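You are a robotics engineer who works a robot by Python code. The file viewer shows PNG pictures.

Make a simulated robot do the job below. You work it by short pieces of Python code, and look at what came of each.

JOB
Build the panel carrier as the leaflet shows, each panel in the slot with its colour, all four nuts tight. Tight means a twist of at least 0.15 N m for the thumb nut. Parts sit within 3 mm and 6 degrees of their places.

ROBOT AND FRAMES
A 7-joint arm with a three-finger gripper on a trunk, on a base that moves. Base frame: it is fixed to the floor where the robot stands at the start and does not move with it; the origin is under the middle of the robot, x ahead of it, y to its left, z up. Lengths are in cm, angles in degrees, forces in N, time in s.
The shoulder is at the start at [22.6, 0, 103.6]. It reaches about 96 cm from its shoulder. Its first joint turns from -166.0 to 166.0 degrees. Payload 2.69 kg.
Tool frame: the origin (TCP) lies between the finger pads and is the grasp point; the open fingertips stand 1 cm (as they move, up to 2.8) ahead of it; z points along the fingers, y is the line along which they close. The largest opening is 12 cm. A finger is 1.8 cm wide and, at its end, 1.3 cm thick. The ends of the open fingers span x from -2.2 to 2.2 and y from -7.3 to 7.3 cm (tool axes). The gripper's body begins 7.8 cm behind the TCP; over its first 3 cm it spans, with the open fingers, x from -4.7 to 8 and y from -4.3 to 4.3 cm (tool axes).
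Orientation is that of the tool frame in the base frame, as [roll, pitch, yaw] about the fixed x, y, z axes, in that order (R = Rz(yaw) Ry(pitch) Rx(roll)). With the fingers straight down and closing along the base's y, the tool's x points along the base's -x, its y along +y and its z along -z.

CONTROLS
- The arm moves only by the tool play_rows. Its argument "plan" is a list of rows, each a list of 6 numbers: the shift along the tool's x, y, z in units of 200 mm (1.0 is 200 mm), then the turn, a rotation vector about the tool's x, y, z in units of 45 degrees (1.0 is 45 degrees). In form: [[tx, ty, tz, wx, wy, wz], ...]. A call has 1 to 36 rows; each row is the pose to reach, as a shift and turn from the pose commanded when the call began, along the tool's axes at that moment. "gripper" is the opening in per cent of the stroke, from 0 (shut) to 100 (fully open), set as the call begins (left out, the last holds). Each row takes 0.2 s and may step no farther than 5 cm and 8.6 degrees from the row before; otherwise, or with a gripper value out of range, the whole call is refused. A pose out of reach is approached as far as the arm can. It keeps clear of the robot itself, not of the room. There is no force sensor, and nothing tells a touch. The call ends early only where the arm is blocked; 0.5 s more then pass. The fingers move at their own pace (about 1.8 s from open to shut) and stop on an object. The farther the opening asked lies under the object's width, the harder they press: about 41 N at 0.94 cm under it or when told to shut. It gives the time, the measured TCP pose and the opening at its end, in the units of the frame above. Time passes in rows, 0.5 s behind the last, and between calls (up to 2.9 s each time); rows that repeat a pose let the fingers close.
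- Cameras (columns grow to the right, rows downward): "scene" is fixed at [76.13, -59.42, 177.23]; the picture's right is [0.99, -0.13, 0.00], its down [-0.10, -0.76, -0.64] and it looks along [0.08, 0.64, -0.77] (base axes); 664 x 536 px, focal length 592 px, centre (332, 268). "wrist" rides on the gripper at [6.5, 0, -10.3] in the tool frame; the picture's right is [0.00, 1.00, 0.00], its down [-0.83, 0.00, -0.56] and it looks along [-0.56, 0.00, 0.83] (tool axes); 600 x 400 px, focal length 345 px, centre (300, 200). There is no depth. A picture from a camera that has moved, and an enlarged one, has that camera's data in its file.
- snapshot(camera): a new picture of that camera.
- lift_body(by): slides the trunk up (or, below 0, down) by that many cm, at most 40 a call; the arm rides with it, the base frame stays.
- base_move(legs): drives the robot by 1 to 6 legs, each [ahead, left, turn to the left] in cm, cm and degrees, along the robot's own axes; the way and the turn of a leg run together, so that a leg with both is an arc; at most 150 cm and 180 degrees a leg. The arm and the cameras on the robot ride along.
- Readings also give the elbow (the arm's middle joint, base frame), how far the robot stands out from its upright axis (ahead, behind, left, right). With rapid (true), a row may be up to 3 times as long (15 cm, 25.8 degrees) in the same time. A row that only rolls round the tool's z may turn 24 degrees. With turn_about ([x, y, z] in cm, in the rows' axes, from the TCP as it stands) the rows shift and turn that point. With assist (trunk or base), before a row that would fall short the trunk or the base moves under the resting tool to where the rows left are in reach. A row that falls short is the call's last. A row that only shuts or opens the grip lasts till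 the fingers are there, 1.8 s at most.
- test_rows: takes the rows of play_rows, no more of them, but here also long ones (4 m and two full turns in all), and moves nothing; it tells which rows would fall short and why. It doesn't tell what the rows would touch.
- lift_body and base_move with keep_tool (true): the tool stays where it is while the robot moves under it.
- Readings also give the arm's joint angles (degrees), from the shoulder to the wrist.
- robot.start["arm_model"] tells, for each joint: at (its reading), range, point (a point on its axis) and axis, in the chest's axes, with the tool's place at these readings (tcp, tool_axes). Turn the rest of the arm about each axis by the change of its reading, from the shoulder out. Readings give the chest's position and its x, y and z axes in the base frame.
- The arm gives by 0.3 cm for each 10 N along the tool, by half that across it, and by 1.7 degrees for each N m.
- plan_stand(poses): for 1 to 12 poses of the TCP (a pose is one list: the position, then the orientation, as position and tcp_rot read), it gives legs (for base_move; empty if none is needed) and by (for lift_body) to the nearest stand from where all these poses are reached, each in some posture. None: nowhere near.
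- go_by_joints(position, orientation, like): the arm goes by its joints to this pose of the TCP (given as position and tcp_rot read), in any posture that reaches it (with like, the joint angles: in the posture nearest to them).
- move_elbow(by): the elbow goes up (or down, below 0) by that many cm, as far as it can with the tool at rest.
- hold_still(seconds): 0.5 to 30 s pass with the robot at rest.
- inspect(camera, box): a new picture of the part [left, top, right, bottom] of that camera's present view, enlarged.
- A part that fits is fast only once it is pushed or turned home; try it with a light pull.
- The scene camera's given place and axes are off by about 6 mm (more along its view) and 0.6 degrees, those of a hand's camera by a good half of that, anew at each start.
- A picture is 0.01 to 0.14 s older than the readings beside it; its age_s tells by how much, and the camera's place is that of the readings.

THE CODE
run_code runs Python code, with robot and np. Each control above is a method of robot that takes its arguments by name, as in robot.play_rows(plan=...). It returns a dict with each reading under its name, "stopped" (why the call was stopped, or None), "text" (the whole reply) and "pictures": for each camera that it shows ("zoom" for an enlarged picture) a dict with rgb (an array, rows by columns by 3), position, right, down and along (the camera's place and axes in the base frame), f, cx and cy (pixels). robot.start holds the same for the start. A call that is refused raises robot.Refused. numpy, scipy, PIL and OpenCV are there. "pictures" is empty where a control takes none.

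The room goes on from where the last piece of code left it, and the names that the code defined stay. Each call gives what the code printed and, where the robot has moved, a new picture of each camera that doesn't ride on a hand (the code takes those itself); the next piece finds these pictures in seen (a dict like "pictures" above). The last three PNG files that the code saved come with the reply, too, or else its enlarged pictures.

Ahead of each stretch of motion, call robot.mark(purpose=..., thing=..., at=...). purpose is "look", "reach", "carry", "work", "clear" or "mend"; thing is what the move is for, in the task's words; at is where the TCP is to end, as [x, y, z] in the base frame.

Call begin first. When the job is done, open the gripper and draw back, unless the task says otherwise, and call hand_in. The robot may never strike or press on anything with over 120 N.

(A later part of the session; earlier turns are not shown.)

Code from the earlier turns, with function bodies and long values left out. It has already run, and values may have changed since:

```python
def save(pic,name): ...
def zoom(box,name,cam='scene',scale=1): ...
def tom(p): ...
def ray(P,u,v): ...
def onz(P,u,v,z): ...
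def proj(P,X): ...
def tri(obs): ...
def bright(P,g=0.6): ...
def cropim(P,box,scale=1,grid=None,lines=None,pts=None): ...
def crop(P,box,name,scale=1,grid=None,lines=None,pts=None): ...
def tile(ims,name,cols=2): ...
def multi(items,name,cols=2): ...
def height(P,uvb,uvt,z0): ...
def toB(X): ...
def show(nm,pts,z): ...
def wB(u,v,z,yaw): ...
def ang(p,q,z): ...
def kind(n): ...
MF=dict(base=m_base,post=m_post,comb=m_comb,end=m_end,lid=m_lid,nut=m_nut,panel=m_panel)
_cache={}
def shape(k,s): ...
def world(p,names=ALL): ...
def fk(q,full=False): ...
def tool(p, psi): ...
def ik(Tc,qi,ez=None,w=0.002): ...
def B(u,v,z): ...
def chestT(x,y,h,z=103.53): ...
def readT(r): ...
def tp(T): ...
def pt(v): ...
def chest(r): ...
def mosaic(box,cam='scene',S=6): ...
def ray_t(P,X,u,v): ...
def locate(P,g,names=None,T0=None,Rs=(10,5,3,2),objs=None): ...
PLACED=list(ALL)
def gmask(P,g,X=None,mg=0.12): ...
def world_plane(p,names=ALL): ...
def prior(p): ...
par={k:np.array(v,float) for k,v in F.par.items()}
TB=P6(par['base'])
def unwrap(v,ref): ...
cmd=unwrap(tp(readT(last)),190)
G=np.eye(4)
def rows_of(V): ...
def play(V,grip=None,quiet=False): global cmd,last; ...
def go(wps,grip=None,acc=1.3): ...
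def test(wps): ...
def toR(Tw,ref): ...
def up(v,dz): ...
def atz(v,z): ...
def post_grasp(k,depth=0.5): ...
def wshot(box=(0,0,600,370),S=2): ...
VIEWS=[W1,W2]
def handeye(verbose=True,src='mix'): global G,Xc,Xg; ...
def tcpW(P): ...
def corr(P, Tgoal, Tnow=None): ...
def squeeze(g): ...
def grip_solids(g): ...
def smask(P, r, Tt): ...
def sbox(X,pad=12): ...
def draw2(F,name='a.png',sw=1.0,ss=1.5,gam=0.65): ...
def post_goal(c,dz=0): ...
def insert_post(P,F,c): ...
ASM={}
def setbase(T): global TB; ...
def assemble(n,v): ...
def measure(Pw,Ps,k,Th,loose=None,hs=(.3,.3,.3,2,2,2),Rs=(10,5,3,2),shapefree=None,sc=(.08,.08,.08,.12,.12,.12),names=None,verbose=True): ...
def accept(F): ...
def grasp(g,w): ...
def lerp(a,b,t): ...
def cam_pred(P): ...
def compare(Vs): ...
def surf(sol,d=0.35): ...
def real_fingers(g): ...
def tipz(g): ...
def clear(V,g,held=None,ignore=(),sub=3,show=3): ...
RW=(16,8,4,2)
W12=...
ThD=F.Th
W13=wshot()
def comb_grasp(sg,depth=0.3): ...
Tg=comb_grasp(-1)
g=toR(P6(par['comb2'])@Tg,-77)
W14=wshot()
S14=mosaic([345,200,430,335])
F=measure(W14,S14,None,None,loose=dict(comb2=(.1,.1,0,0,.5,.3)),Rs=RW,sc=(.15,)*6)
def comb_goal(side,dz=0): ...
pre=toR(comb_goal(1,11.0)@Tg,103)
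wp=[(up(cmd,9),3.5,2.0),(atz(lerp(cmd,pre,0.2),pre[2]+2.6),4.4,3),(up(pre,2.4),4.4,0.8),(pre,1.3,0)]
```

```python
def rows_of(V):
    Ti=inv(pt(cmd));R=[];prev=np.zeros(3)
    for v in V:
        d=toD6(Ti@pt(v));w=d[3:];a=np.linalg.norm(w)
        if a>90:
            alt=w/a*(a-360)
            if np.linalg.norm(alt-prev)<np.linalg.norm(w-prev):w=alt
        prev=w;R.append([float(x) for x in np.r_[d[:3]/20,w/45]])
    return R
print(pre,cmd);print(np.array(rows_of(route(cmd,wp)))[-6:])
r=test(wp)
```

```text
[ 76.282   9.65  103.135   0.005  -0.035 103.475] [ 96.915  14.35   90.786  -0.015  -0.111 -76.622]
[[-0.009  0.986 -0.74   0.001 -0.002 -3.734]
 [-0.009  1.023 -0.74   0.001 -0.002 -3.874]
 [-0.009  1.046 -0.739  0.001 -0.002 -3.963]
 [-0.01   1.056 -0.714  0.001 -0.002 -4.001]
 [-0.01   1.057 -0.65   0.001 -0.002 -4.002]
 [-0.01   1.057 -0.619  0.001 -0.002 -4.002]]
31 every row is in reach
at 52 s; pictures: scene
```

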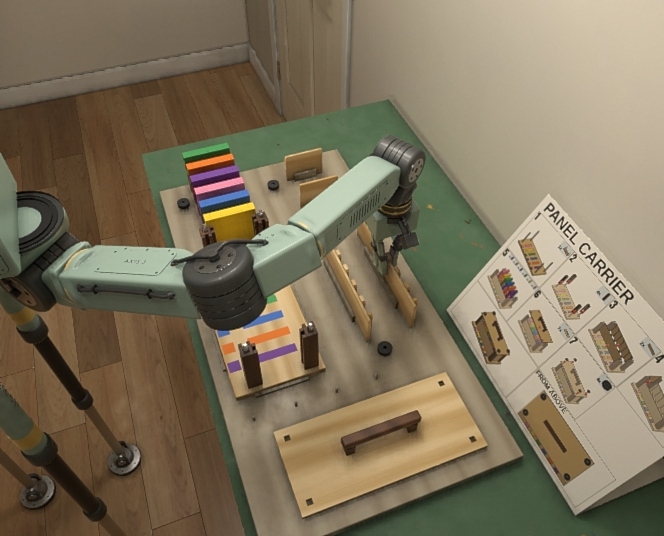

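```python
robot.mark(purpose='carry',thing='first long side wall',at=list(up(pre,-11)[:3]))
go(wp)
W15=wshot();S15=mosaic([235,190,335,380])
LP=(.04,.04,0,0,0,1.5)
F=measure(W15,S15,'comb',inv(Tg),loose=dict(postB=LP,postC=LP),Rs=RW,sc=(.15,)*6,hs=(.2,.2,.2,1,1,1),shapefree=[0,1,2,3,6,7,8,9,11])
draw2(F,sw=1.0,ss=0.9)
```

```text
rows 31 t 58.6 cmd [ 76.282   9.65  103.135   0.005  -0.035 103.475] err [-0.192 -0.09   0.065 -0.08  -0.086 -0.275] gap 1.34 q [72.6, 107.0, -63.4, 114.9, -62.6, 105.3, -40.3] elb [57.3, -19.48, 115.73]
c [-0.052  0.021 -0.024 -0.044  0.043  0.096] sd [0.02  0.013 0.019 0.04  0.065 0.044]
h [ 0.093  0.054  0.02  -0.122 -0.776 -0.078] sd [0.019 0.046 0.075 0.26  0.143 0.048]
s [ 0.34  13.116  7.153  0.084  0.126  0.3    0.957  0.931  0.645  0.546  4.    12.197] sd [0.012 0.047 0.073 0.013 0.01  0.022 0.012 0.075 0.054]
base [-0.018  0.004  0.     0.     0.    -0.09 ] sd [0.009 0.005 0.04 ]
postB [-0.01   0.001  0.     0.     0.    -0.207] sd [0.018 0.01  0.453]
postC [ 0.002 -0.007  0.     0.     0.    -0.09 ] sd [0.022 0.039 0.631]
{(0, 'base'): (310, 0.15), (0, 'comb1'): (105, 0.12), (0, 'lid'): (18, 0.16), (0, 'postA'): (16, 0.17), (0, 'postB'): (33, 0.15), (0, 'held'): (184, 0.21), (1, 'base'): (464, 0.09), (1, 'comb1'): (84, 0.13), (1, 'end1'): (2, 0.18), (1, 'yellow'): (3, 0.08), (1, 'postA'): (120, 0.2), (1, 'postB'): (188, 0.32), (1, 'postC'): (87, 0.17), (1, 'held'): (247, 0.22)}
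postB in board [  5.459 -14.24    0.      0.      0.     89.893]
postC in board [  5.528  14.217   0.      0.      0.    179.91 ]
held in board [  5.346  -0.118  11.077   0.146   0.679 179.776]
tcp - cmd [-0.072 -0.089  0.057  0.043 -0.089 -0.237]
at 59 s; pictures: scene, a.png
```

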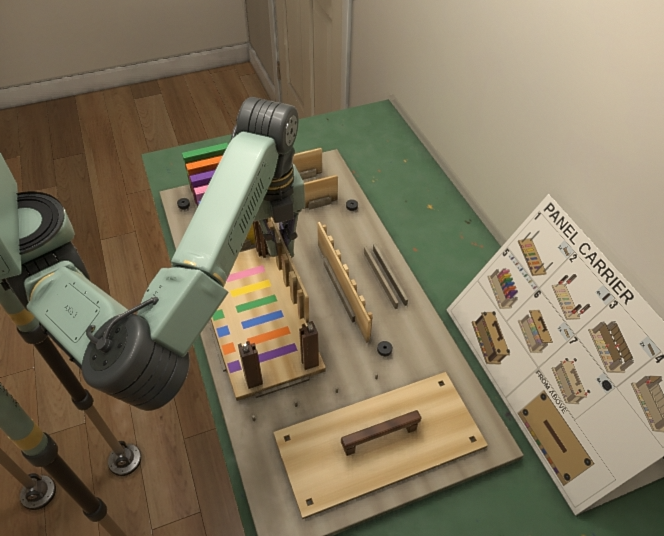

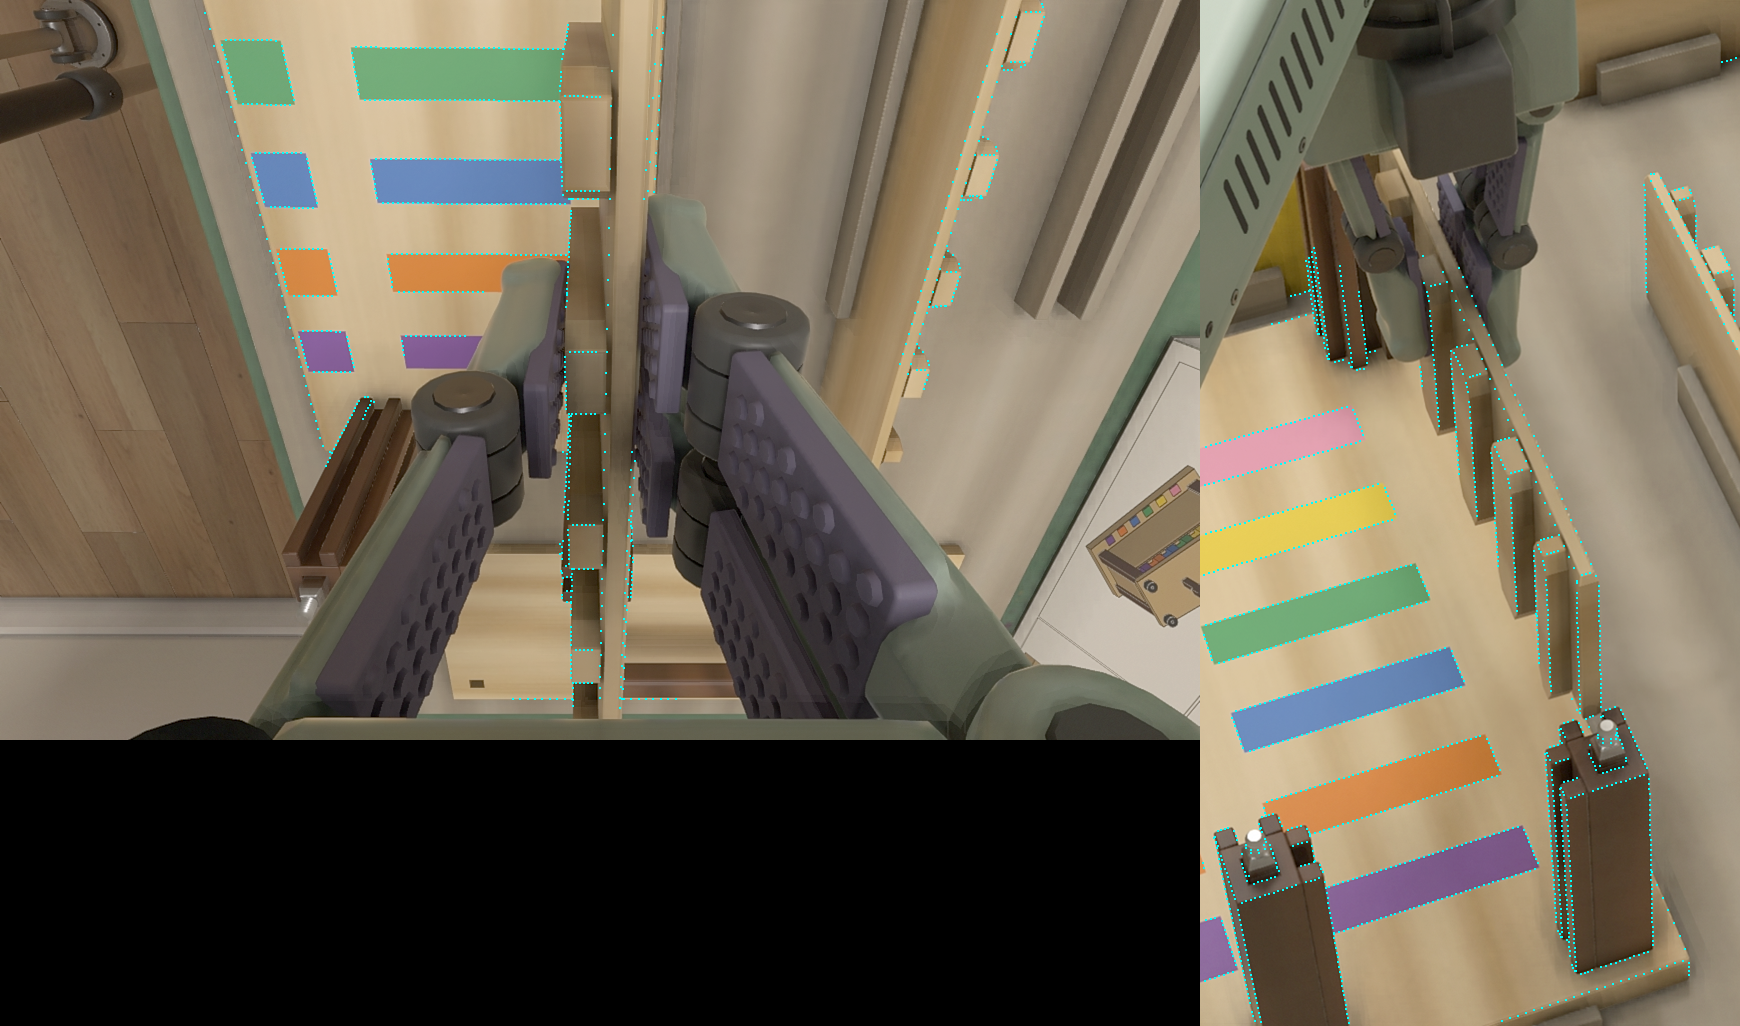

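```python
def m_comb(s):
    t,L,H,ct,cl,cz,te,tw,tt,tz,pit,ye=s;o=[slab(t,L,H,ct,cl,cz)]
    for k in range(7):
        y=(k-3)*pit;y0,y1,a0,a1=y-tw,y+tw,y-tt,y+tt
        if k==0:y0=-ye;a0=y0+tw-tt
        if k==6:y1=ye;a1=y1-tw+tt
        sk=[('r',a,3) for a in range(4)]+[('v',a,i) for a in range(3) for i in(0,3)]
        o.append(solid([rect(t,te,a0,a1,0),rect(t,te,y0,y1,tz),rect(t,te,y0,y1,H-tz),rect(t,te,a0,a1,H)],skip=sk))
    return o
MF['comb']=m_comb;_cache.clear()
par['s_comb']=np.array([0.3,13.115,7.15,0.1,0.12,0.3,1.0,0.935,0.645,0.6,4.0,12.19])
F=measure(W15,S15,'comb',F.Th,loose=dict(postB=LP,postC=LP),Rs=(5,3,2,1.5),sc=(.15,)*6,hs=(.2,.2,.2,1,1,1),shapefree=[2,3,4,5,7,8,9,11])
tile([F.draw(1,box=(350,560,510,900),scale=3.2,gam=.8),F.draw(0,box=(520,0,720,370),scale=3,gam=.8),F.draw(0,box=(520,360,720,730),scale=3,gam=.8)],'a.png',3)
```

```text
c [-0.046  0.02  -0.024 -0.047  0.027  0.096] sd [0.018 0.011 0.019 0.037 0.063 0.042]
h [-0.038  0.012 -0.029  0.03  -0.049 -0.001] sd [0.012 0.021 0.038 0.143 0.102 0.042]
s [ 0.3   13.115  7.174  0.09   0.126  0.305  1.     0.942  0.64   0.608  4.    12.195] sd [0.041 0.006 0.076 0.054 0.019 0.008 0.066 0.04 ]
base [-0.018  0.004  0.     0.     0.    -0.091] sd [0.009 0.005 0.039]
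postB [-0.01   0.001  0.     0.     0.    -0.234] sd [0.018 0.01  0.45 ]
postC [ 0.002 -0.007  0.     0.     0.    -0.083] sd [0.022 0.039 0.628]
{(0, 'base'): (311, 0.14), (0, 'comb1'): (102, 0.29), (0, 'lid'): (18, 0.05), (0, 'postA'): (16, 0.15), (0, 'postB'): (32, 0.15), (0, 'held'): (200, 0.14), (1, 'base'): (463, 0.09), (1, 'comb1'): (90, 0.26), (1, 'end1'): (2, 0.18), (1, 'yellow'): (3, 0.08), (1, 'postA'): (120, 0.2), (1, 'postB'): (188, 0.31), (1, 'postC'): (87, 0.17), (1, 'held'): (324, 0.16)}
postB in board [  5.459 -14.24    0.      0.      0.     89.866]
postC in board [  5.528  14.217   0.      0.      0.    179.917]
held in board [  5.383  -0.126  11.048   0.1     0.725 179.776]
tcp - cmd [-0.075 -0.084  0.057  0.028 -0.096 -0.237]
at 59 s; pictures: a.png
```

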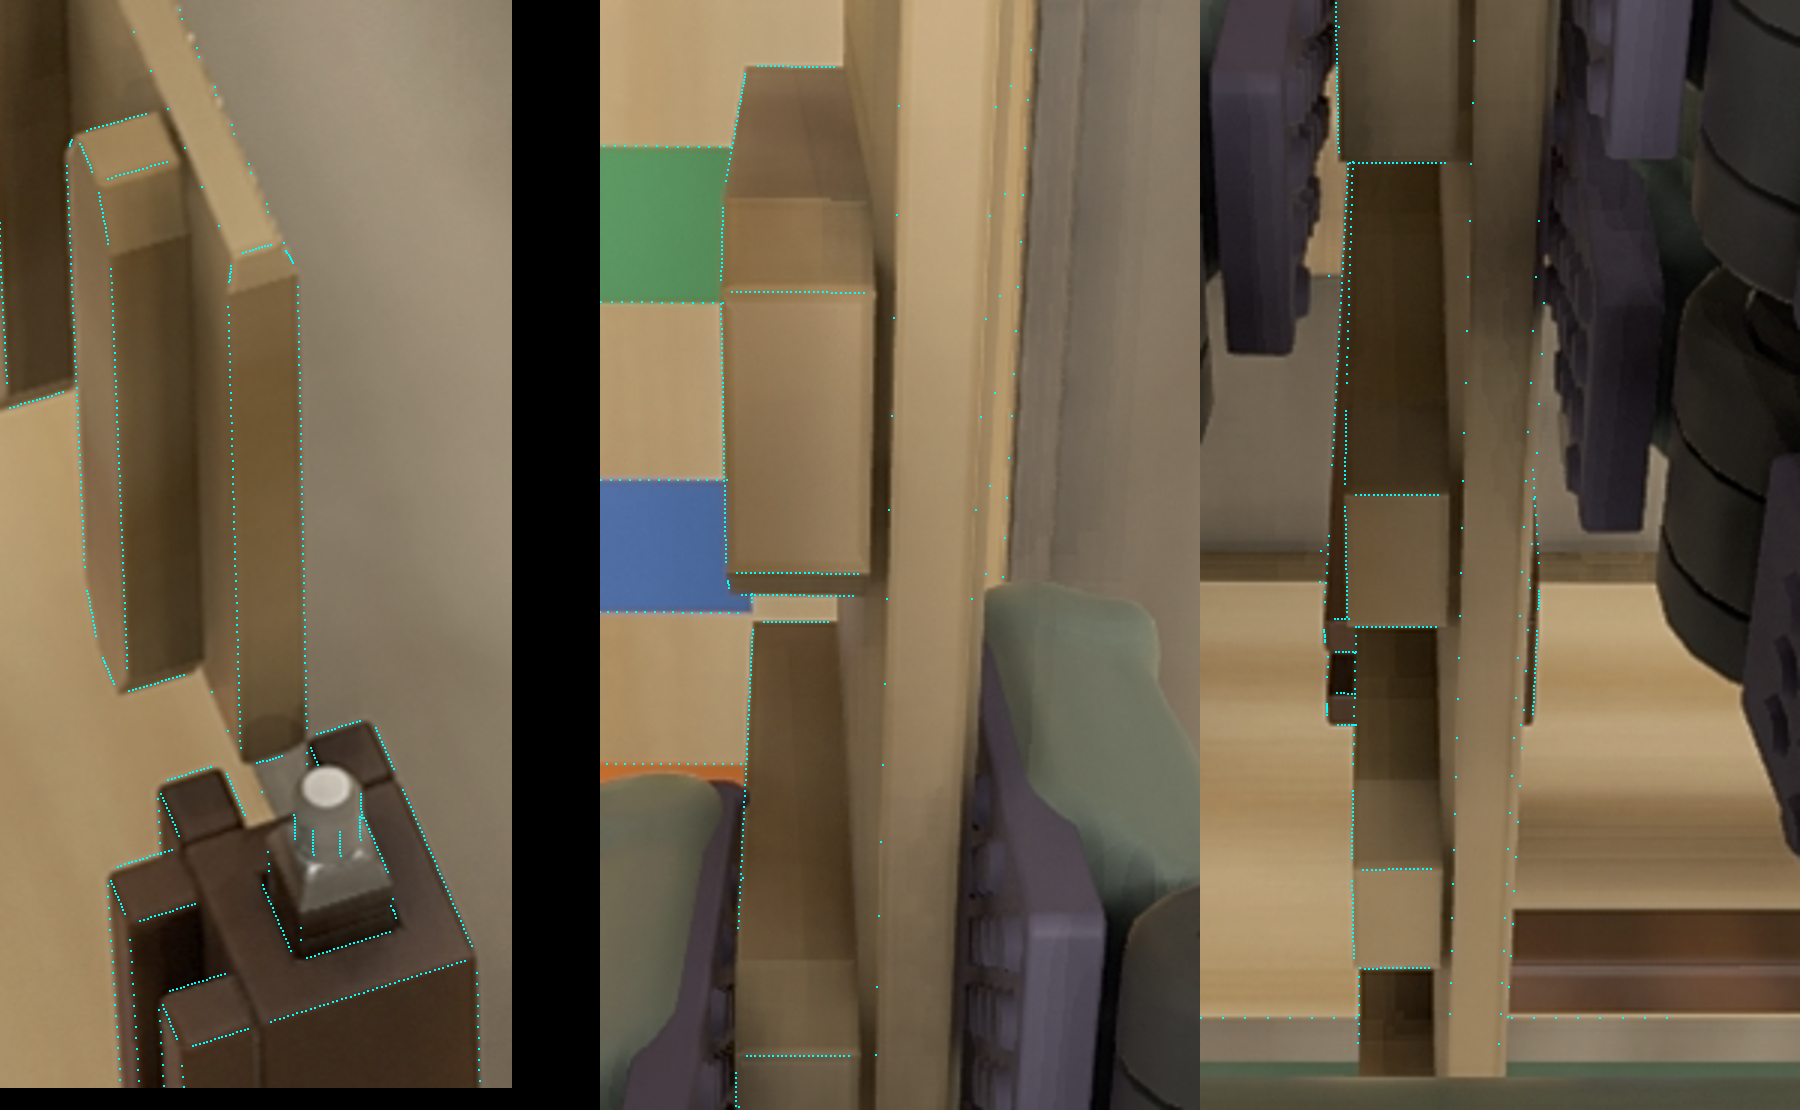

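```python
par['s_comb']=F.par['s'].copy();VIEWS.append(W15);accept(F);Th=F.Th
def between(a,b,yaw):
    A,B_=ASM[a][:3,3],ASM[b][:3,3];d=B_-A;an=np.degrees(np.arctan2(d[1],d[0]));e=(an+45)%90-45
    return P6([*(A+B_)[:2]/2,0,0,0,yaw+e])
goal=between('postB','postC',180);print(toP6(goal))
g=corr(W15,TB@goal@inv(Th),F.Tt);print('shift',g-cmd)
go([(up(g,10.8),0.4,0.1),(up(g,9.0),0.6,0)])
W16=wshot();S16=mosaic([235,200,335,380])
F=measure(W16,S16,'comb',Th,loose=dict(postB=LP,postC=LP),Rs=(10,5,3,2),sc=(.15,)*6,hs=(.1,.1,.1,1,1,1))
draw2(F,sw=1.0,ss=0.9)
```

```text
[  5.494  -0.012   0.      0.      0.    179.863]
shift [ -0.006   0.128 -11.053   0.069  -0.728   0.087]
rows 5 t 60.1 cmd [ 76.276   9.778 101.082   0.075  -0.763 103.562] err [-0.106 -0.058  0.048  0.069  0.18   0.238] gap 1.34 q [72.8, 105.5, -65.1, 117.3, -64.7, 103.5, -39.9] elb [57.69, -20.01, 114.45]
c [ 0.053  0.016 -0.064 -0.022 -0.07  -0.002] sd [0.02  0.011 0.017 0.039 0.08  0.043]
h [-0.002 -0.005 -0.003 -0.098  0.032  0.03 ] sd [0.011 0.018 0.019 0.121 0.097 0.042]
base [-0.001  0.001  0.     0.     0.     0.   ] sd [0.009 0.005 0.04 ]
postB [-0.004 -0.002  0.     0.     0.     0.018] sd [0.018 0.01  0.453]
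postC [ 0.001 -0.008  0.     0.     0.    -0.222] sd [0.025 0.039 0.872]
{(0, 'base'): (320, 0.14), (0, 'comb1'): (103, 0.24), (0, 'lid'): (4, 0.22), (0, 'postA'): (12, 0.14), (0, 'postB'): (29, 0.15), (0, 'held'): (202, 0.14), (1, 'base'): (446, 0.08), (1, 'comb1'): (82, 0.25), (1, 'end1'): (2, 0.29), (1, 'postA'): (120, 0.21), (1, 'postB'): (186, 0.29), (1, 'postC'): (45, 0.27), (1, 'held'): (307, 0.17)}
postB in board [  5.461 -14.244   0.      0.      0.     89.884]
postC in board [  5.527  14.224   0.      0.      0.    179.694]
held in board [   5.48     0.114    9.034    0.042    0.148 -179.746]
tcp - cmd [-0.098  0.04   0.095 -0.061  0.067  0.126]
at 60 s; pictures: scene, a.png
```

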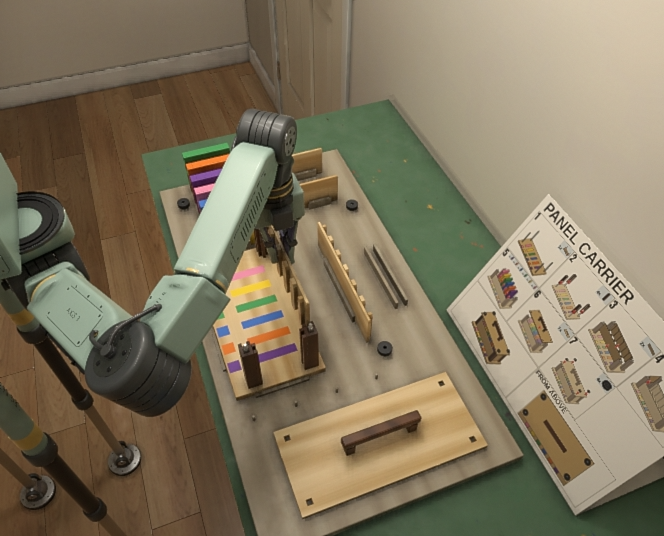

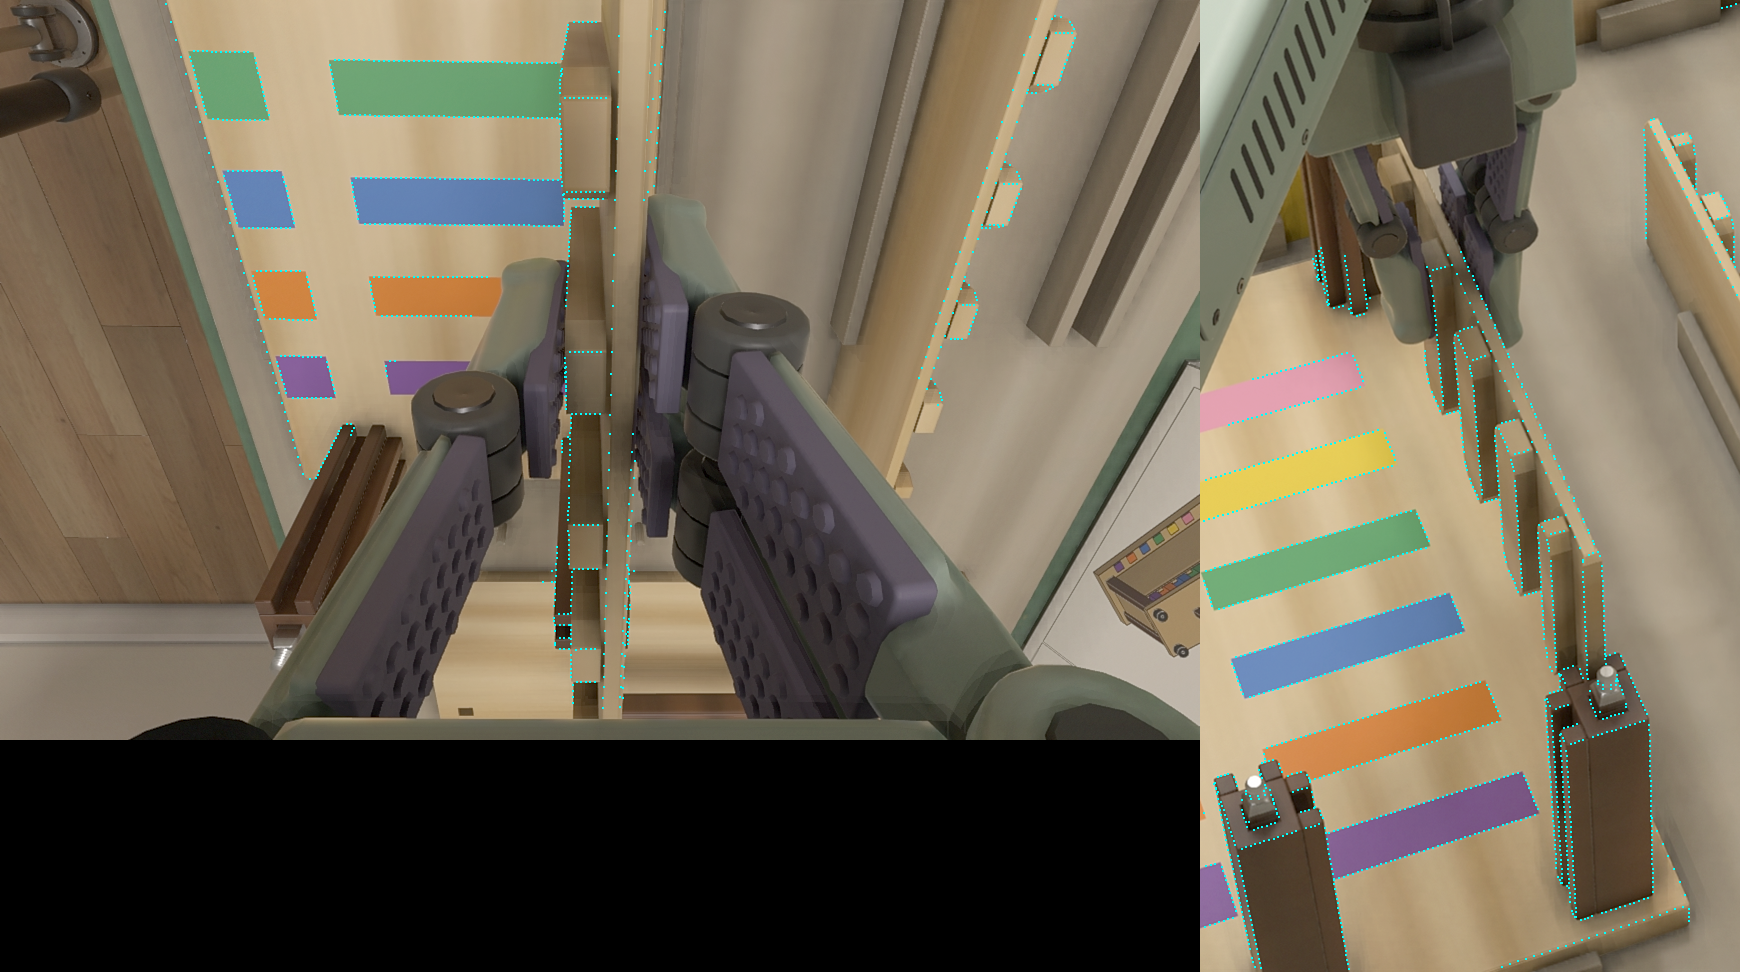

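```python
VIEWS.append(W16);accept(F);Th=F.Th
def bias():
    return np.mean([unwrap(tp(inv(G)@tcpW(P)),P['cmd'][5])-P['cmd'] for P in VIEWS[4:]][-14:],0)
def corr2(P,Tgoal,Tnow,k=0.55):
    e=unwrap(tp(inv(G)@Tnow),P['cmd'][5])-P['cmd'];b=bias()
    return toR(Tgoal,P['cmd'][5])-(b+k*(e-b))
print(bias())
g=corr2(W16,TB@goal@inv(Th),F.Tt);print('shift',g-cmd)
go([(up(g,8.2),1.0,0.2),(up(g,1.2),2.2,0),(up(g,-0.05),0.8,0)])
W17=wshot();S17=mosaic([235,215,335,380])
F=measure(W17,S17,'comb',Th,loose=dict(postB=LP,postC=LP),Rs=(10,5,3,2),sc=(.15,)*6,hs=(.1,.1,.1,1,1,1))
draw2(F,sw=1.0,ss=0.9)
```

```text
[-0.119  0.014  0.038 -0.073  0.02  -0.061]
shift [ 0.039 -0.103 -9.009 -0.007 -0.132 -0.307]
rows 7 t 61.7 cmd [ 76.315   9.674  92.023   0.068  -0.895 103.255] err [-0.095  0.036  0.127 -0.028  0.288 -0.054] gap 1.34 q [74.2, 99.1, -74.8, 124.1, -74.4, 96.9, -38.3] elb [57.92, -21.1, 110.13]
c [-0.025 -0.009 -0.057  0.034 -0.059  0.003] sd [0.012 0.012 0.012 0.05  0.089 0.054]
h [ 0.012  0.003 -0.006  0.023 -0.09  -0.003] sd [0.015 0.02  0.02  0.138 0.126 0.047]
base [ 0.002 -0.     0.     0.     0.    -0.009] sd [0.012 0.006 0.05 ]
postB [0.01  0.012 0.    0.    0.    1.14 ] sd [0.018 0.009 0.396]
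postC [0. 0. 0. 0. 0. 0.] sd [0.04 0.04 1.5 ]
{(0, 'base'): (423, 0.13), (0, 'comb1'): (40, 0.52), (0, 'postB'): (48, 0.16), (0, 'held'): (204, 0.18), (1, 'base'): (343, 0.09), (1, 'comb1'): (82, 0.28), (1, 'postA'): (120, 0.21), (1, 'postB'): (188, 0.31), (1, 'held'): (180, 0.21)}
postB in board [  5.449 -14.233   0.      0.      0.     91.024]
postC in board [  5.527  14.224   0.      0.      0.    179.694]
held in board [  5.498  -0.096   0.015  -0.037   0.278 179.777]
tcp - cmd [-0.05  -0.04   0.141 -0.125  0.225 -0.05 ]
at 62 s; pictures: scene, a.png
```

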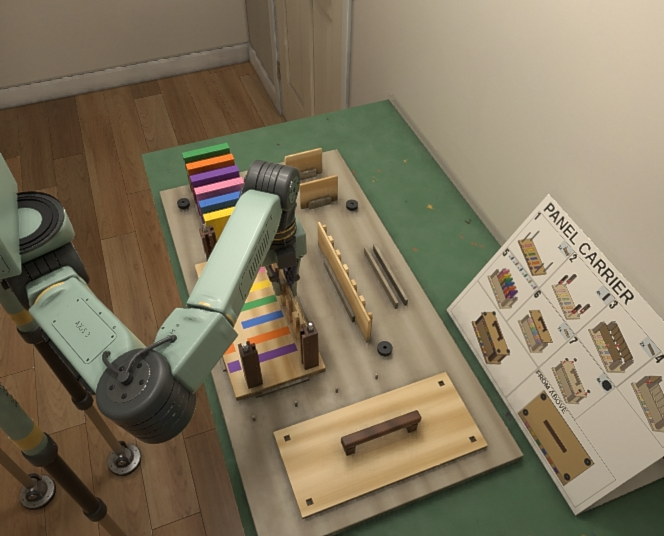

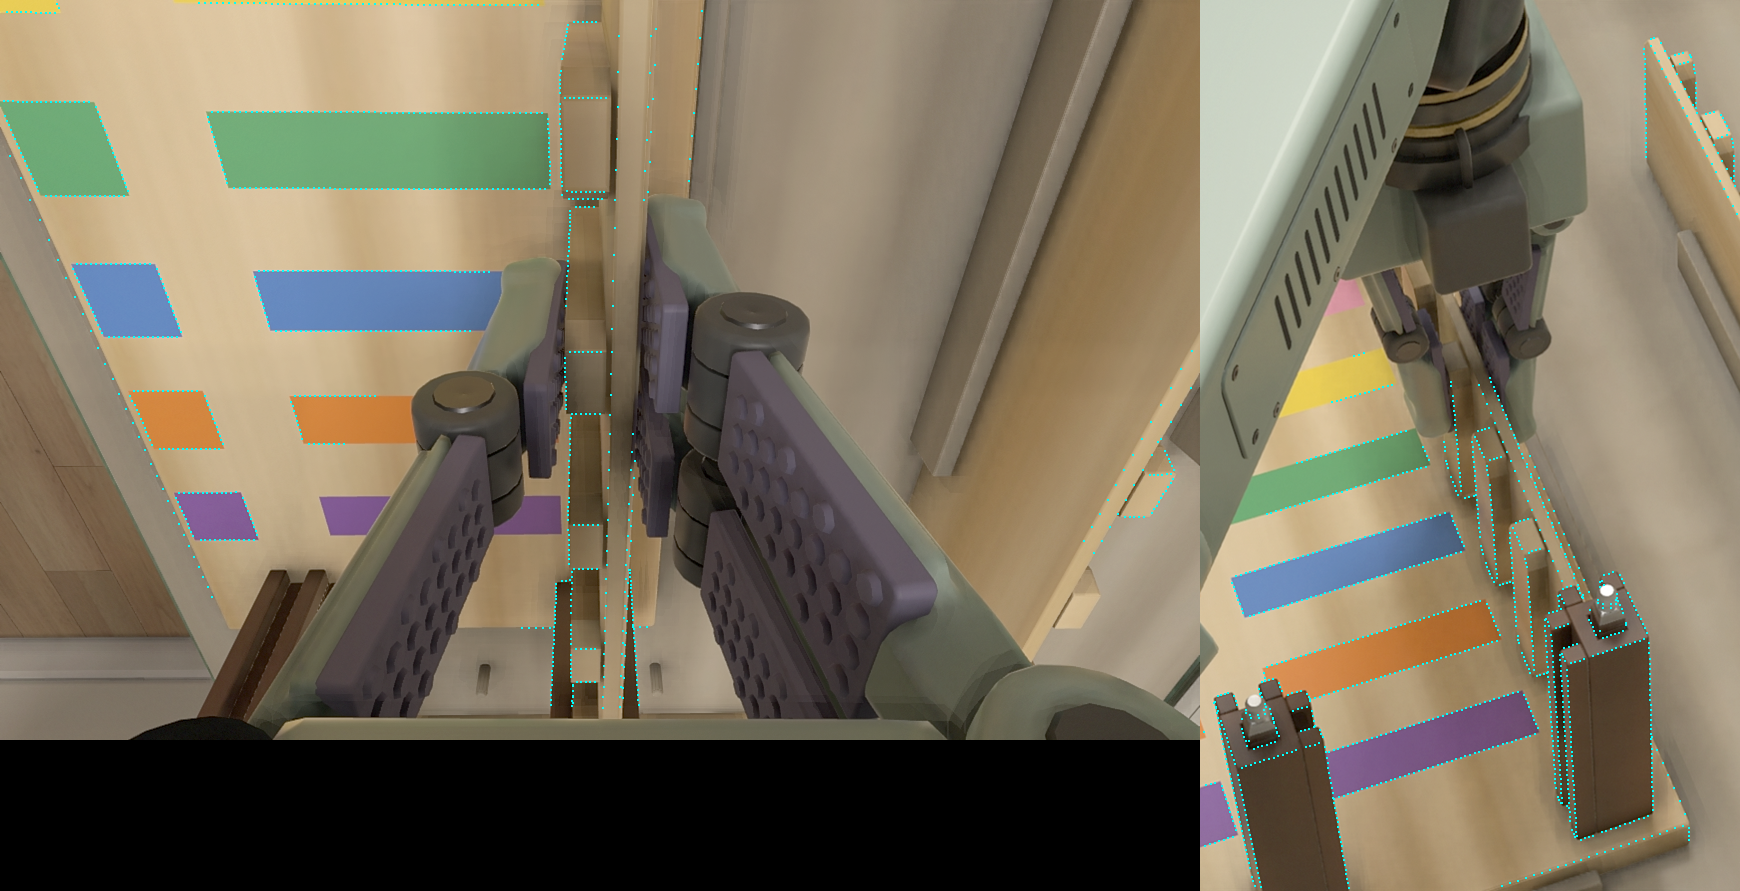

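```python
VIEWS.append(W17);accept(F);assemble('comb2',[5.5,-0.09,0,0,0,179.8])
Tg=comb_grasp(1)
g=toR(P6(par['comb1'])@Tg,103)-bias()
wp=[(atz(cmd,97.3),3.5,2.0),(atz(g,97),4.4,2.5),(g,2.2,0)]
res=clear(route(cmd,wp),3.2)
robot.mark(purpose='clear',thing='first long side wall',at=list(atz(cmd,97)[:3]))
squeeze(3.2)
robot.mark(purpose='reach',thing='second long side wall',at=list(g[:3]))
go(wp)
W18=wshot();S18=mosaic([290,215,390,380])
F=measure(W18,S18,None,None,loose=dict(comb1=(.1,.1,0,0,.5,.3),comb2=(.05,.05,0,0,.3,.2)),Rs=RW,sc=(.15,)*6)
print('goal-now',corr(W18,F.L['comb1']@Tg)-cmd)
draw2(F,sw=1.0,ss=.9)
```

```text
clearance: [(('hand', 'comb2'), 0.67, 2), (('hand', 'comb1'), 0.84, 8), (('hand', 'racks'), 1.97, 10)] rows 11
rows 1 t 62.5 cmd [ 76.315   9.674  92.023   0.068  -0.895 103.255] err [-0.155 -0.134 -0.073 -0.005  0.191 -0.054] gap 3.27 q [74.2, 99.0, -74.8, 124.3, -74.6, 96.8, -38.2] elb [57.97, -21.38, 110.09]
rows 11 t 65.2 cmd [ 88.143  12.417  90.749   0.083  -0.07  103.311] err [-0.193  0.033  0.051 -0.014 -0.222 -0.111] gap 3.27 q [59.2, 99.1, -81.8, 100.6, -79.5, 96.1, -47.7] elb [64.84, -15.12, 109.65]
c [ 0.005 -0.03  -0.068  0.094  0.05  -0.07 ] sd [0.024 0.015 0.022 0.091 0.088 0.08 ]
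base [ 0.036  0.003  0.     0.     0.    -0.116] sd [0.021 0.014 0.087]
comb1 [-0.015 -0.008  0.     0.    -0.054  0.037] sd [0.025 0.021 0.177 0.081]
comb2 [ 0.003 -0.006  0.     0.     0.151 -0.046] sd [0.02  0.027 0.167 0.126]
{(0, 'base'): (23, 0.79), (0, 'comb1'): (265, 0.18), (0, 'nut4'): (24, 0.36), (0, 'postA'): (1, 2.09), (0, 'comb2'): (52, 0.63), (1, 'base'): (68, 0.39), (1, 'comb1'): (161, 0.24), (1, 'nut4'): (35, 0.29), (1, 'postB'): (186, 0.31), (1, 'comb2'): (82, 0.33)}
comb1 in board [16.83   0.014 -1.368  0.    -0.054  0.029]
comb2 in board [  5.497  -0.084   0.     -0.001  -0.151 179.754]
tcp - cmd [-0.084  0.013  0.081  0.007 -0.029 -0.033]
goal-now [-0.049 -0.015 -0.034 -0.072  0.012  0.009]
at 65 s; pictures: scene, a.png
```

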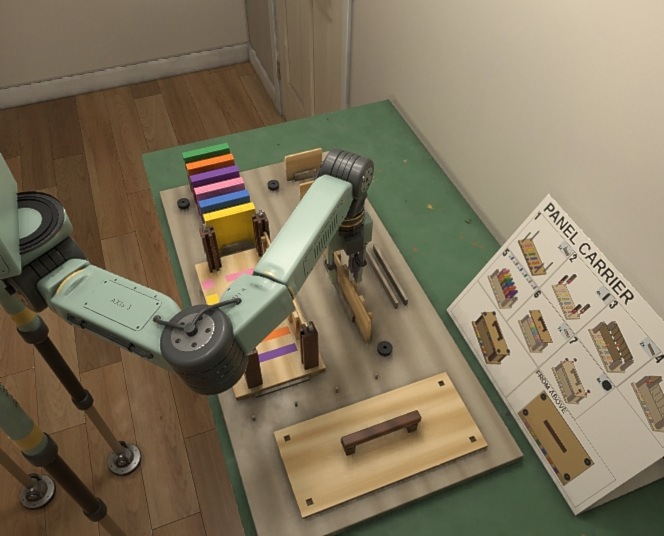

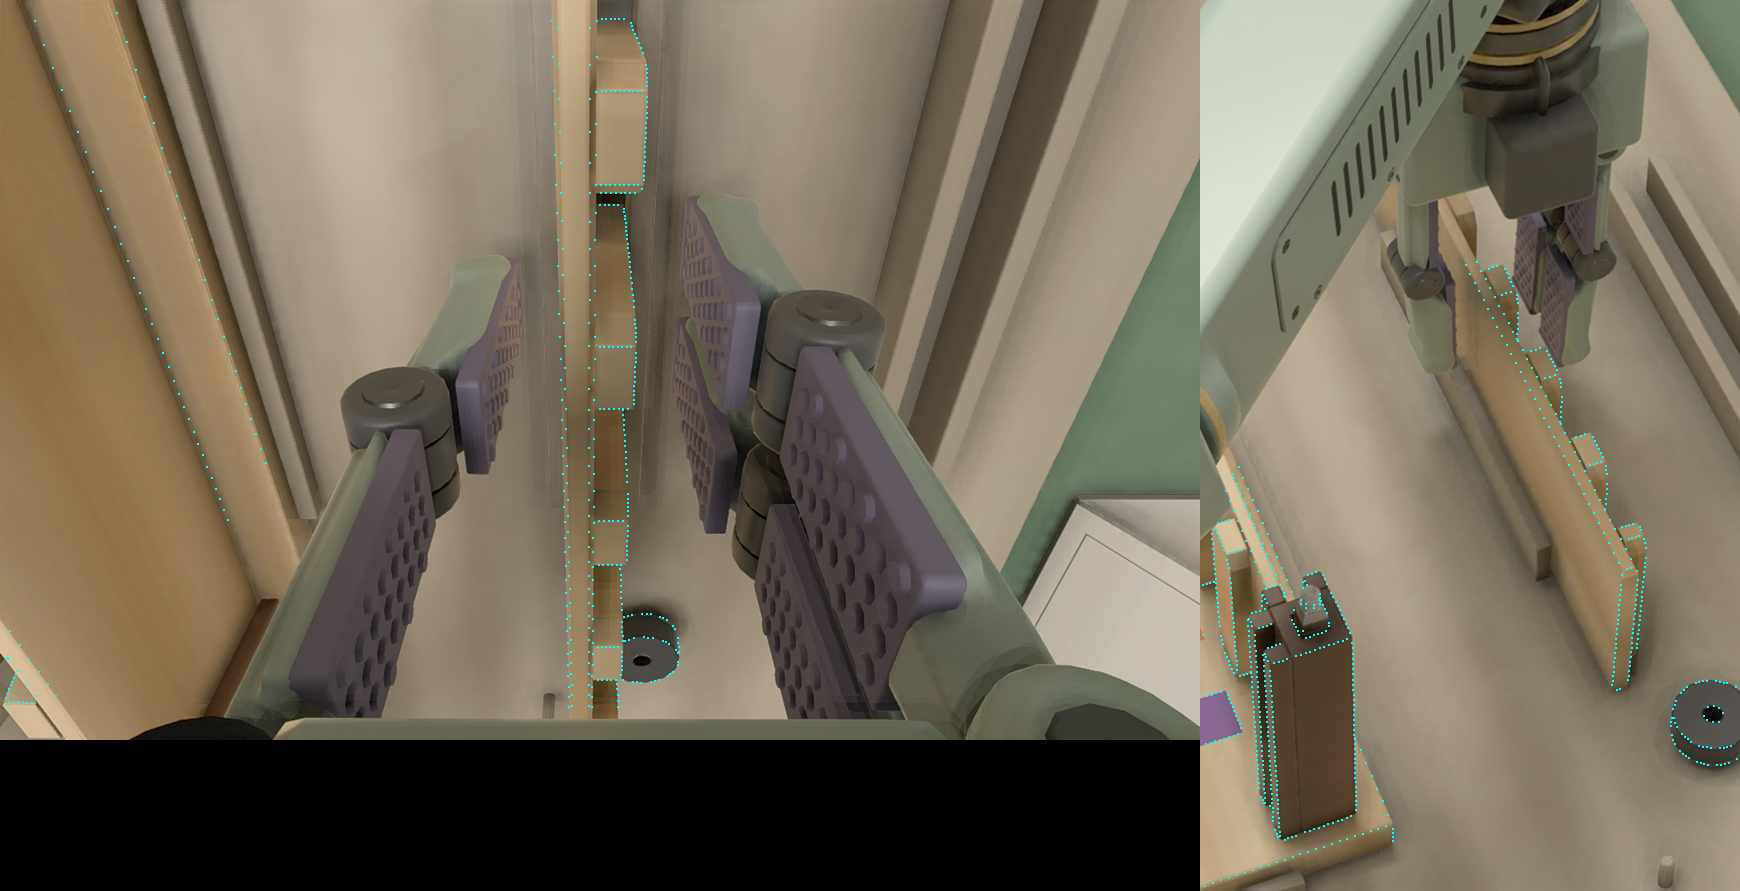

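```python
VIEWS.append(W18);par['comb1']=toP6(F.L['comb1'])
squeeze(0.2)
PLACED.remove('comb1')
goal=between('postA','postD',0);print(toP6(goal))
pre=toR(TB@goal@T_([0,0,10.95])@Tg,103)-bias()
wp=[(atz(lerp(cmd,pre,0.05),pre[2]+2.5),4.2,4.0),(up(pre,2.4),4.4,0.8),(pre,1.3,0)]
res=clear(route(cmd,wp),1.3,('comb',inv(Tg)));r=test(wp+[(up(pre,-11),3,0)])
if 'every row' in r['text'] and min(d for (a,b),(d,i) in res.items() if b not in('mat','racks'))>0.45:
    robot.mark(purpose='carry',thing='second long side wall',at=list(up(pre,-11)[:3]))
    go(wp)
    W19=wshot();S19=mosaic([190,190,330,395])
    F=measure(W19,S19,'comb',inv(Tg),loose=dict(postA=LP,postD=LP),Rs=RW,sc=(.15,)*6,hs=(.2,.2,.2,1,1,1))
    draw2(F,sw=1.0,ss=0.8)
```

```text
rows 1 t 66.1 cmd [ 88.143  12.417  90.749   0.083  -0.07  103.311] err [-0.193  0.033  0.041 -0.014 -0.222 -0.111] gap 1.31 q [59.2, 99.1, -81.8, 100.7, -79.6, 96.1, -47.7] elb [64.84, -15.12, 109.65]
[-5.53  -0.005  0.     0.     0.     0.08 ]
clearance: [(('held', 'racks'), -0.01, 1), (('held', 'mat'), 0.14, 0), (('held', 'postA'), 0.54, 13), (('held', 'postD'), 0.56, 13), (('held', 'base'), 0.69, 13), (('held', 'nut4'), 1.87, 0)] rows 14
19 every row is in reach
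rows 14 t 69.3 cmd [ 66.329   7.237 103.051   0.077  -0.066 103.514] err [-0.099 -0.057  0.069 -0.2   -0.273  0.187] gap 0.0 q [86.8, 107.4, -54.2, 130.6, -52.9, 103.2, -37.0] elb [49.85, -23.48, 116.23]
c [ 0.059  0.004 -0.073  0.003 -0.014 -0.083] sd [0.022 0.022 0.027 0.066 0.072 0.052]
h [-0.009 -0.028 -0.227  1.03   0.363 -0.018] sd [0.076 0.065 0.068 0.401 0.634 0.15 ]
base [-0.007 -0.001  0.     0.     0.     0.031] sd [0.003 0.004 0.017]
postA [-0.004  0.013  0.     0.     0.    -0.076] sd [0.009 0.017 0.354]
postD [-0.004  0.009  0.     0.     0.     0.405] sd [0.039 0.022 0.786]
{(0, 'base'): (203, 0.14), (0, 'lid'): (25, 0.13), (0, 'nut4'): (21, 0.16), (0, 'postA'): (1, 0.12), (0, 'comb2'): (187, 0.18), (0, 'held'): (59, 1.2), (1, 'base'): (761, 0.14), (1, 'end1'): (31, 0.12), (1, 'yellow'): (25, 0.15), (1, 'blue'): (13, 0.18), (1, 'nut2'): (4, 0.03), (1, 'postA'): (149, 0.22), (1, 'postB'): (188, 0.29), (1, 'postC'): (197, 0.52), (1, 'postD'): (34, 0.38), (1, 'comb2'): (437, 0.23), (1, 'held'): (40, 1.47)}
postA in board [ -5.514 -14.247   0.      0.      0.     -0.376]
postD in board [ -5.541  14.254   0.      0.      0.    -89.895]
held in board [-5.47  -0.077 10.771  0.936  0.21   0.304]
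tcp - cmd [-0.063 -0.014  0.098 -0.124 -0.144  0.214]
at 69 s; pictures: scene, a.png
```

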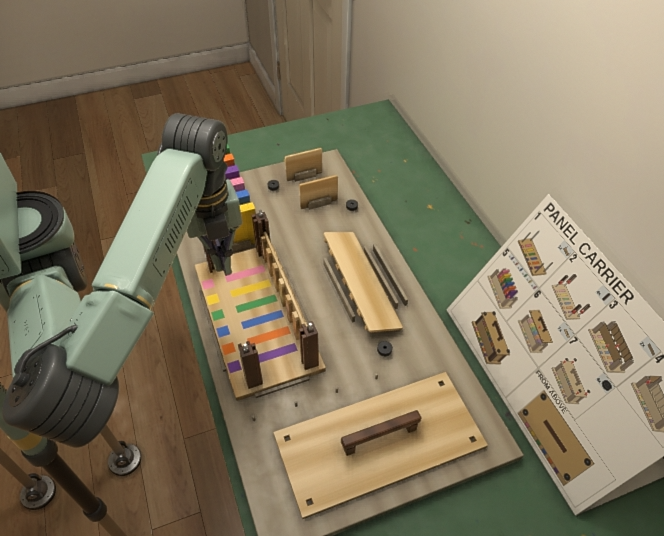

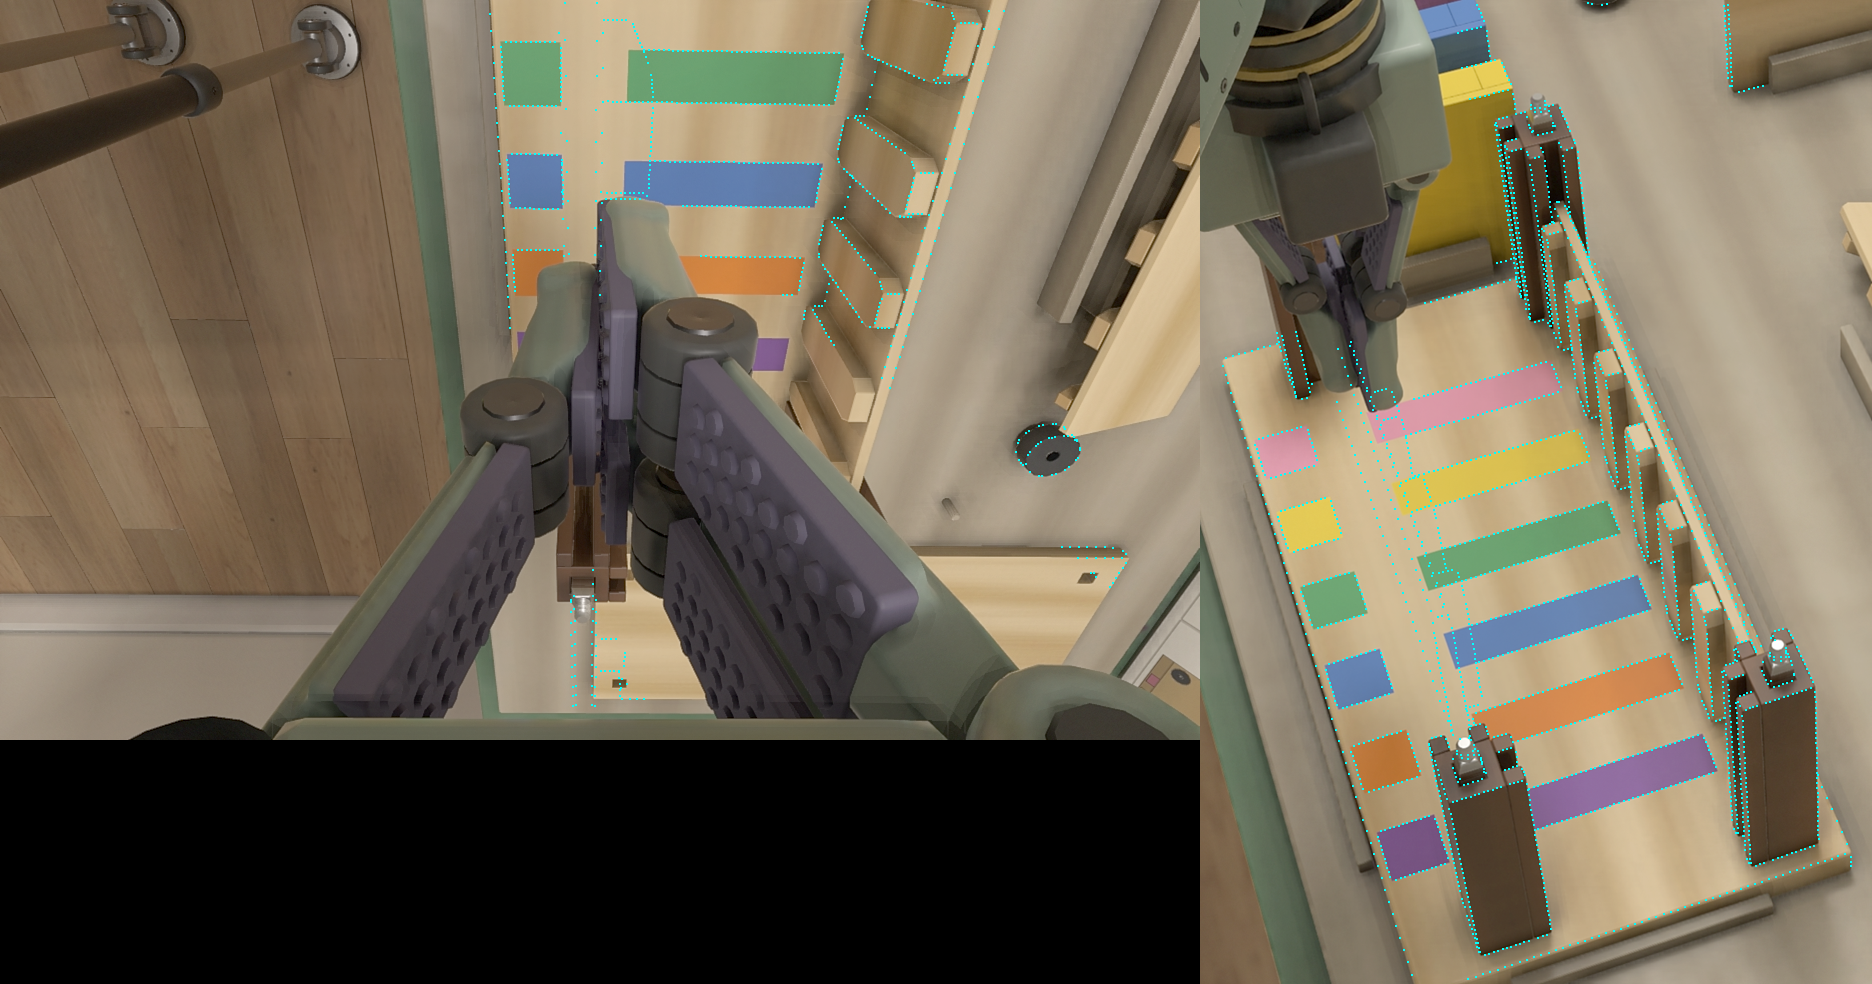

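```python
S20=mosaic([305,215,425,370])
crop(bright(S20,0.8),[0,0,720,930],'a.png',scale=1.3,grid=50)
P=mosaic([430,0,600,280],'wrist',4);P['Tw']=W19['Tw'];W19b=P
crop(bright(P,0.8),[0,0,680,1120],'b.png',scale=1,grid=50)
```

```text
at 69 s; pictures: a.png, b.png
```

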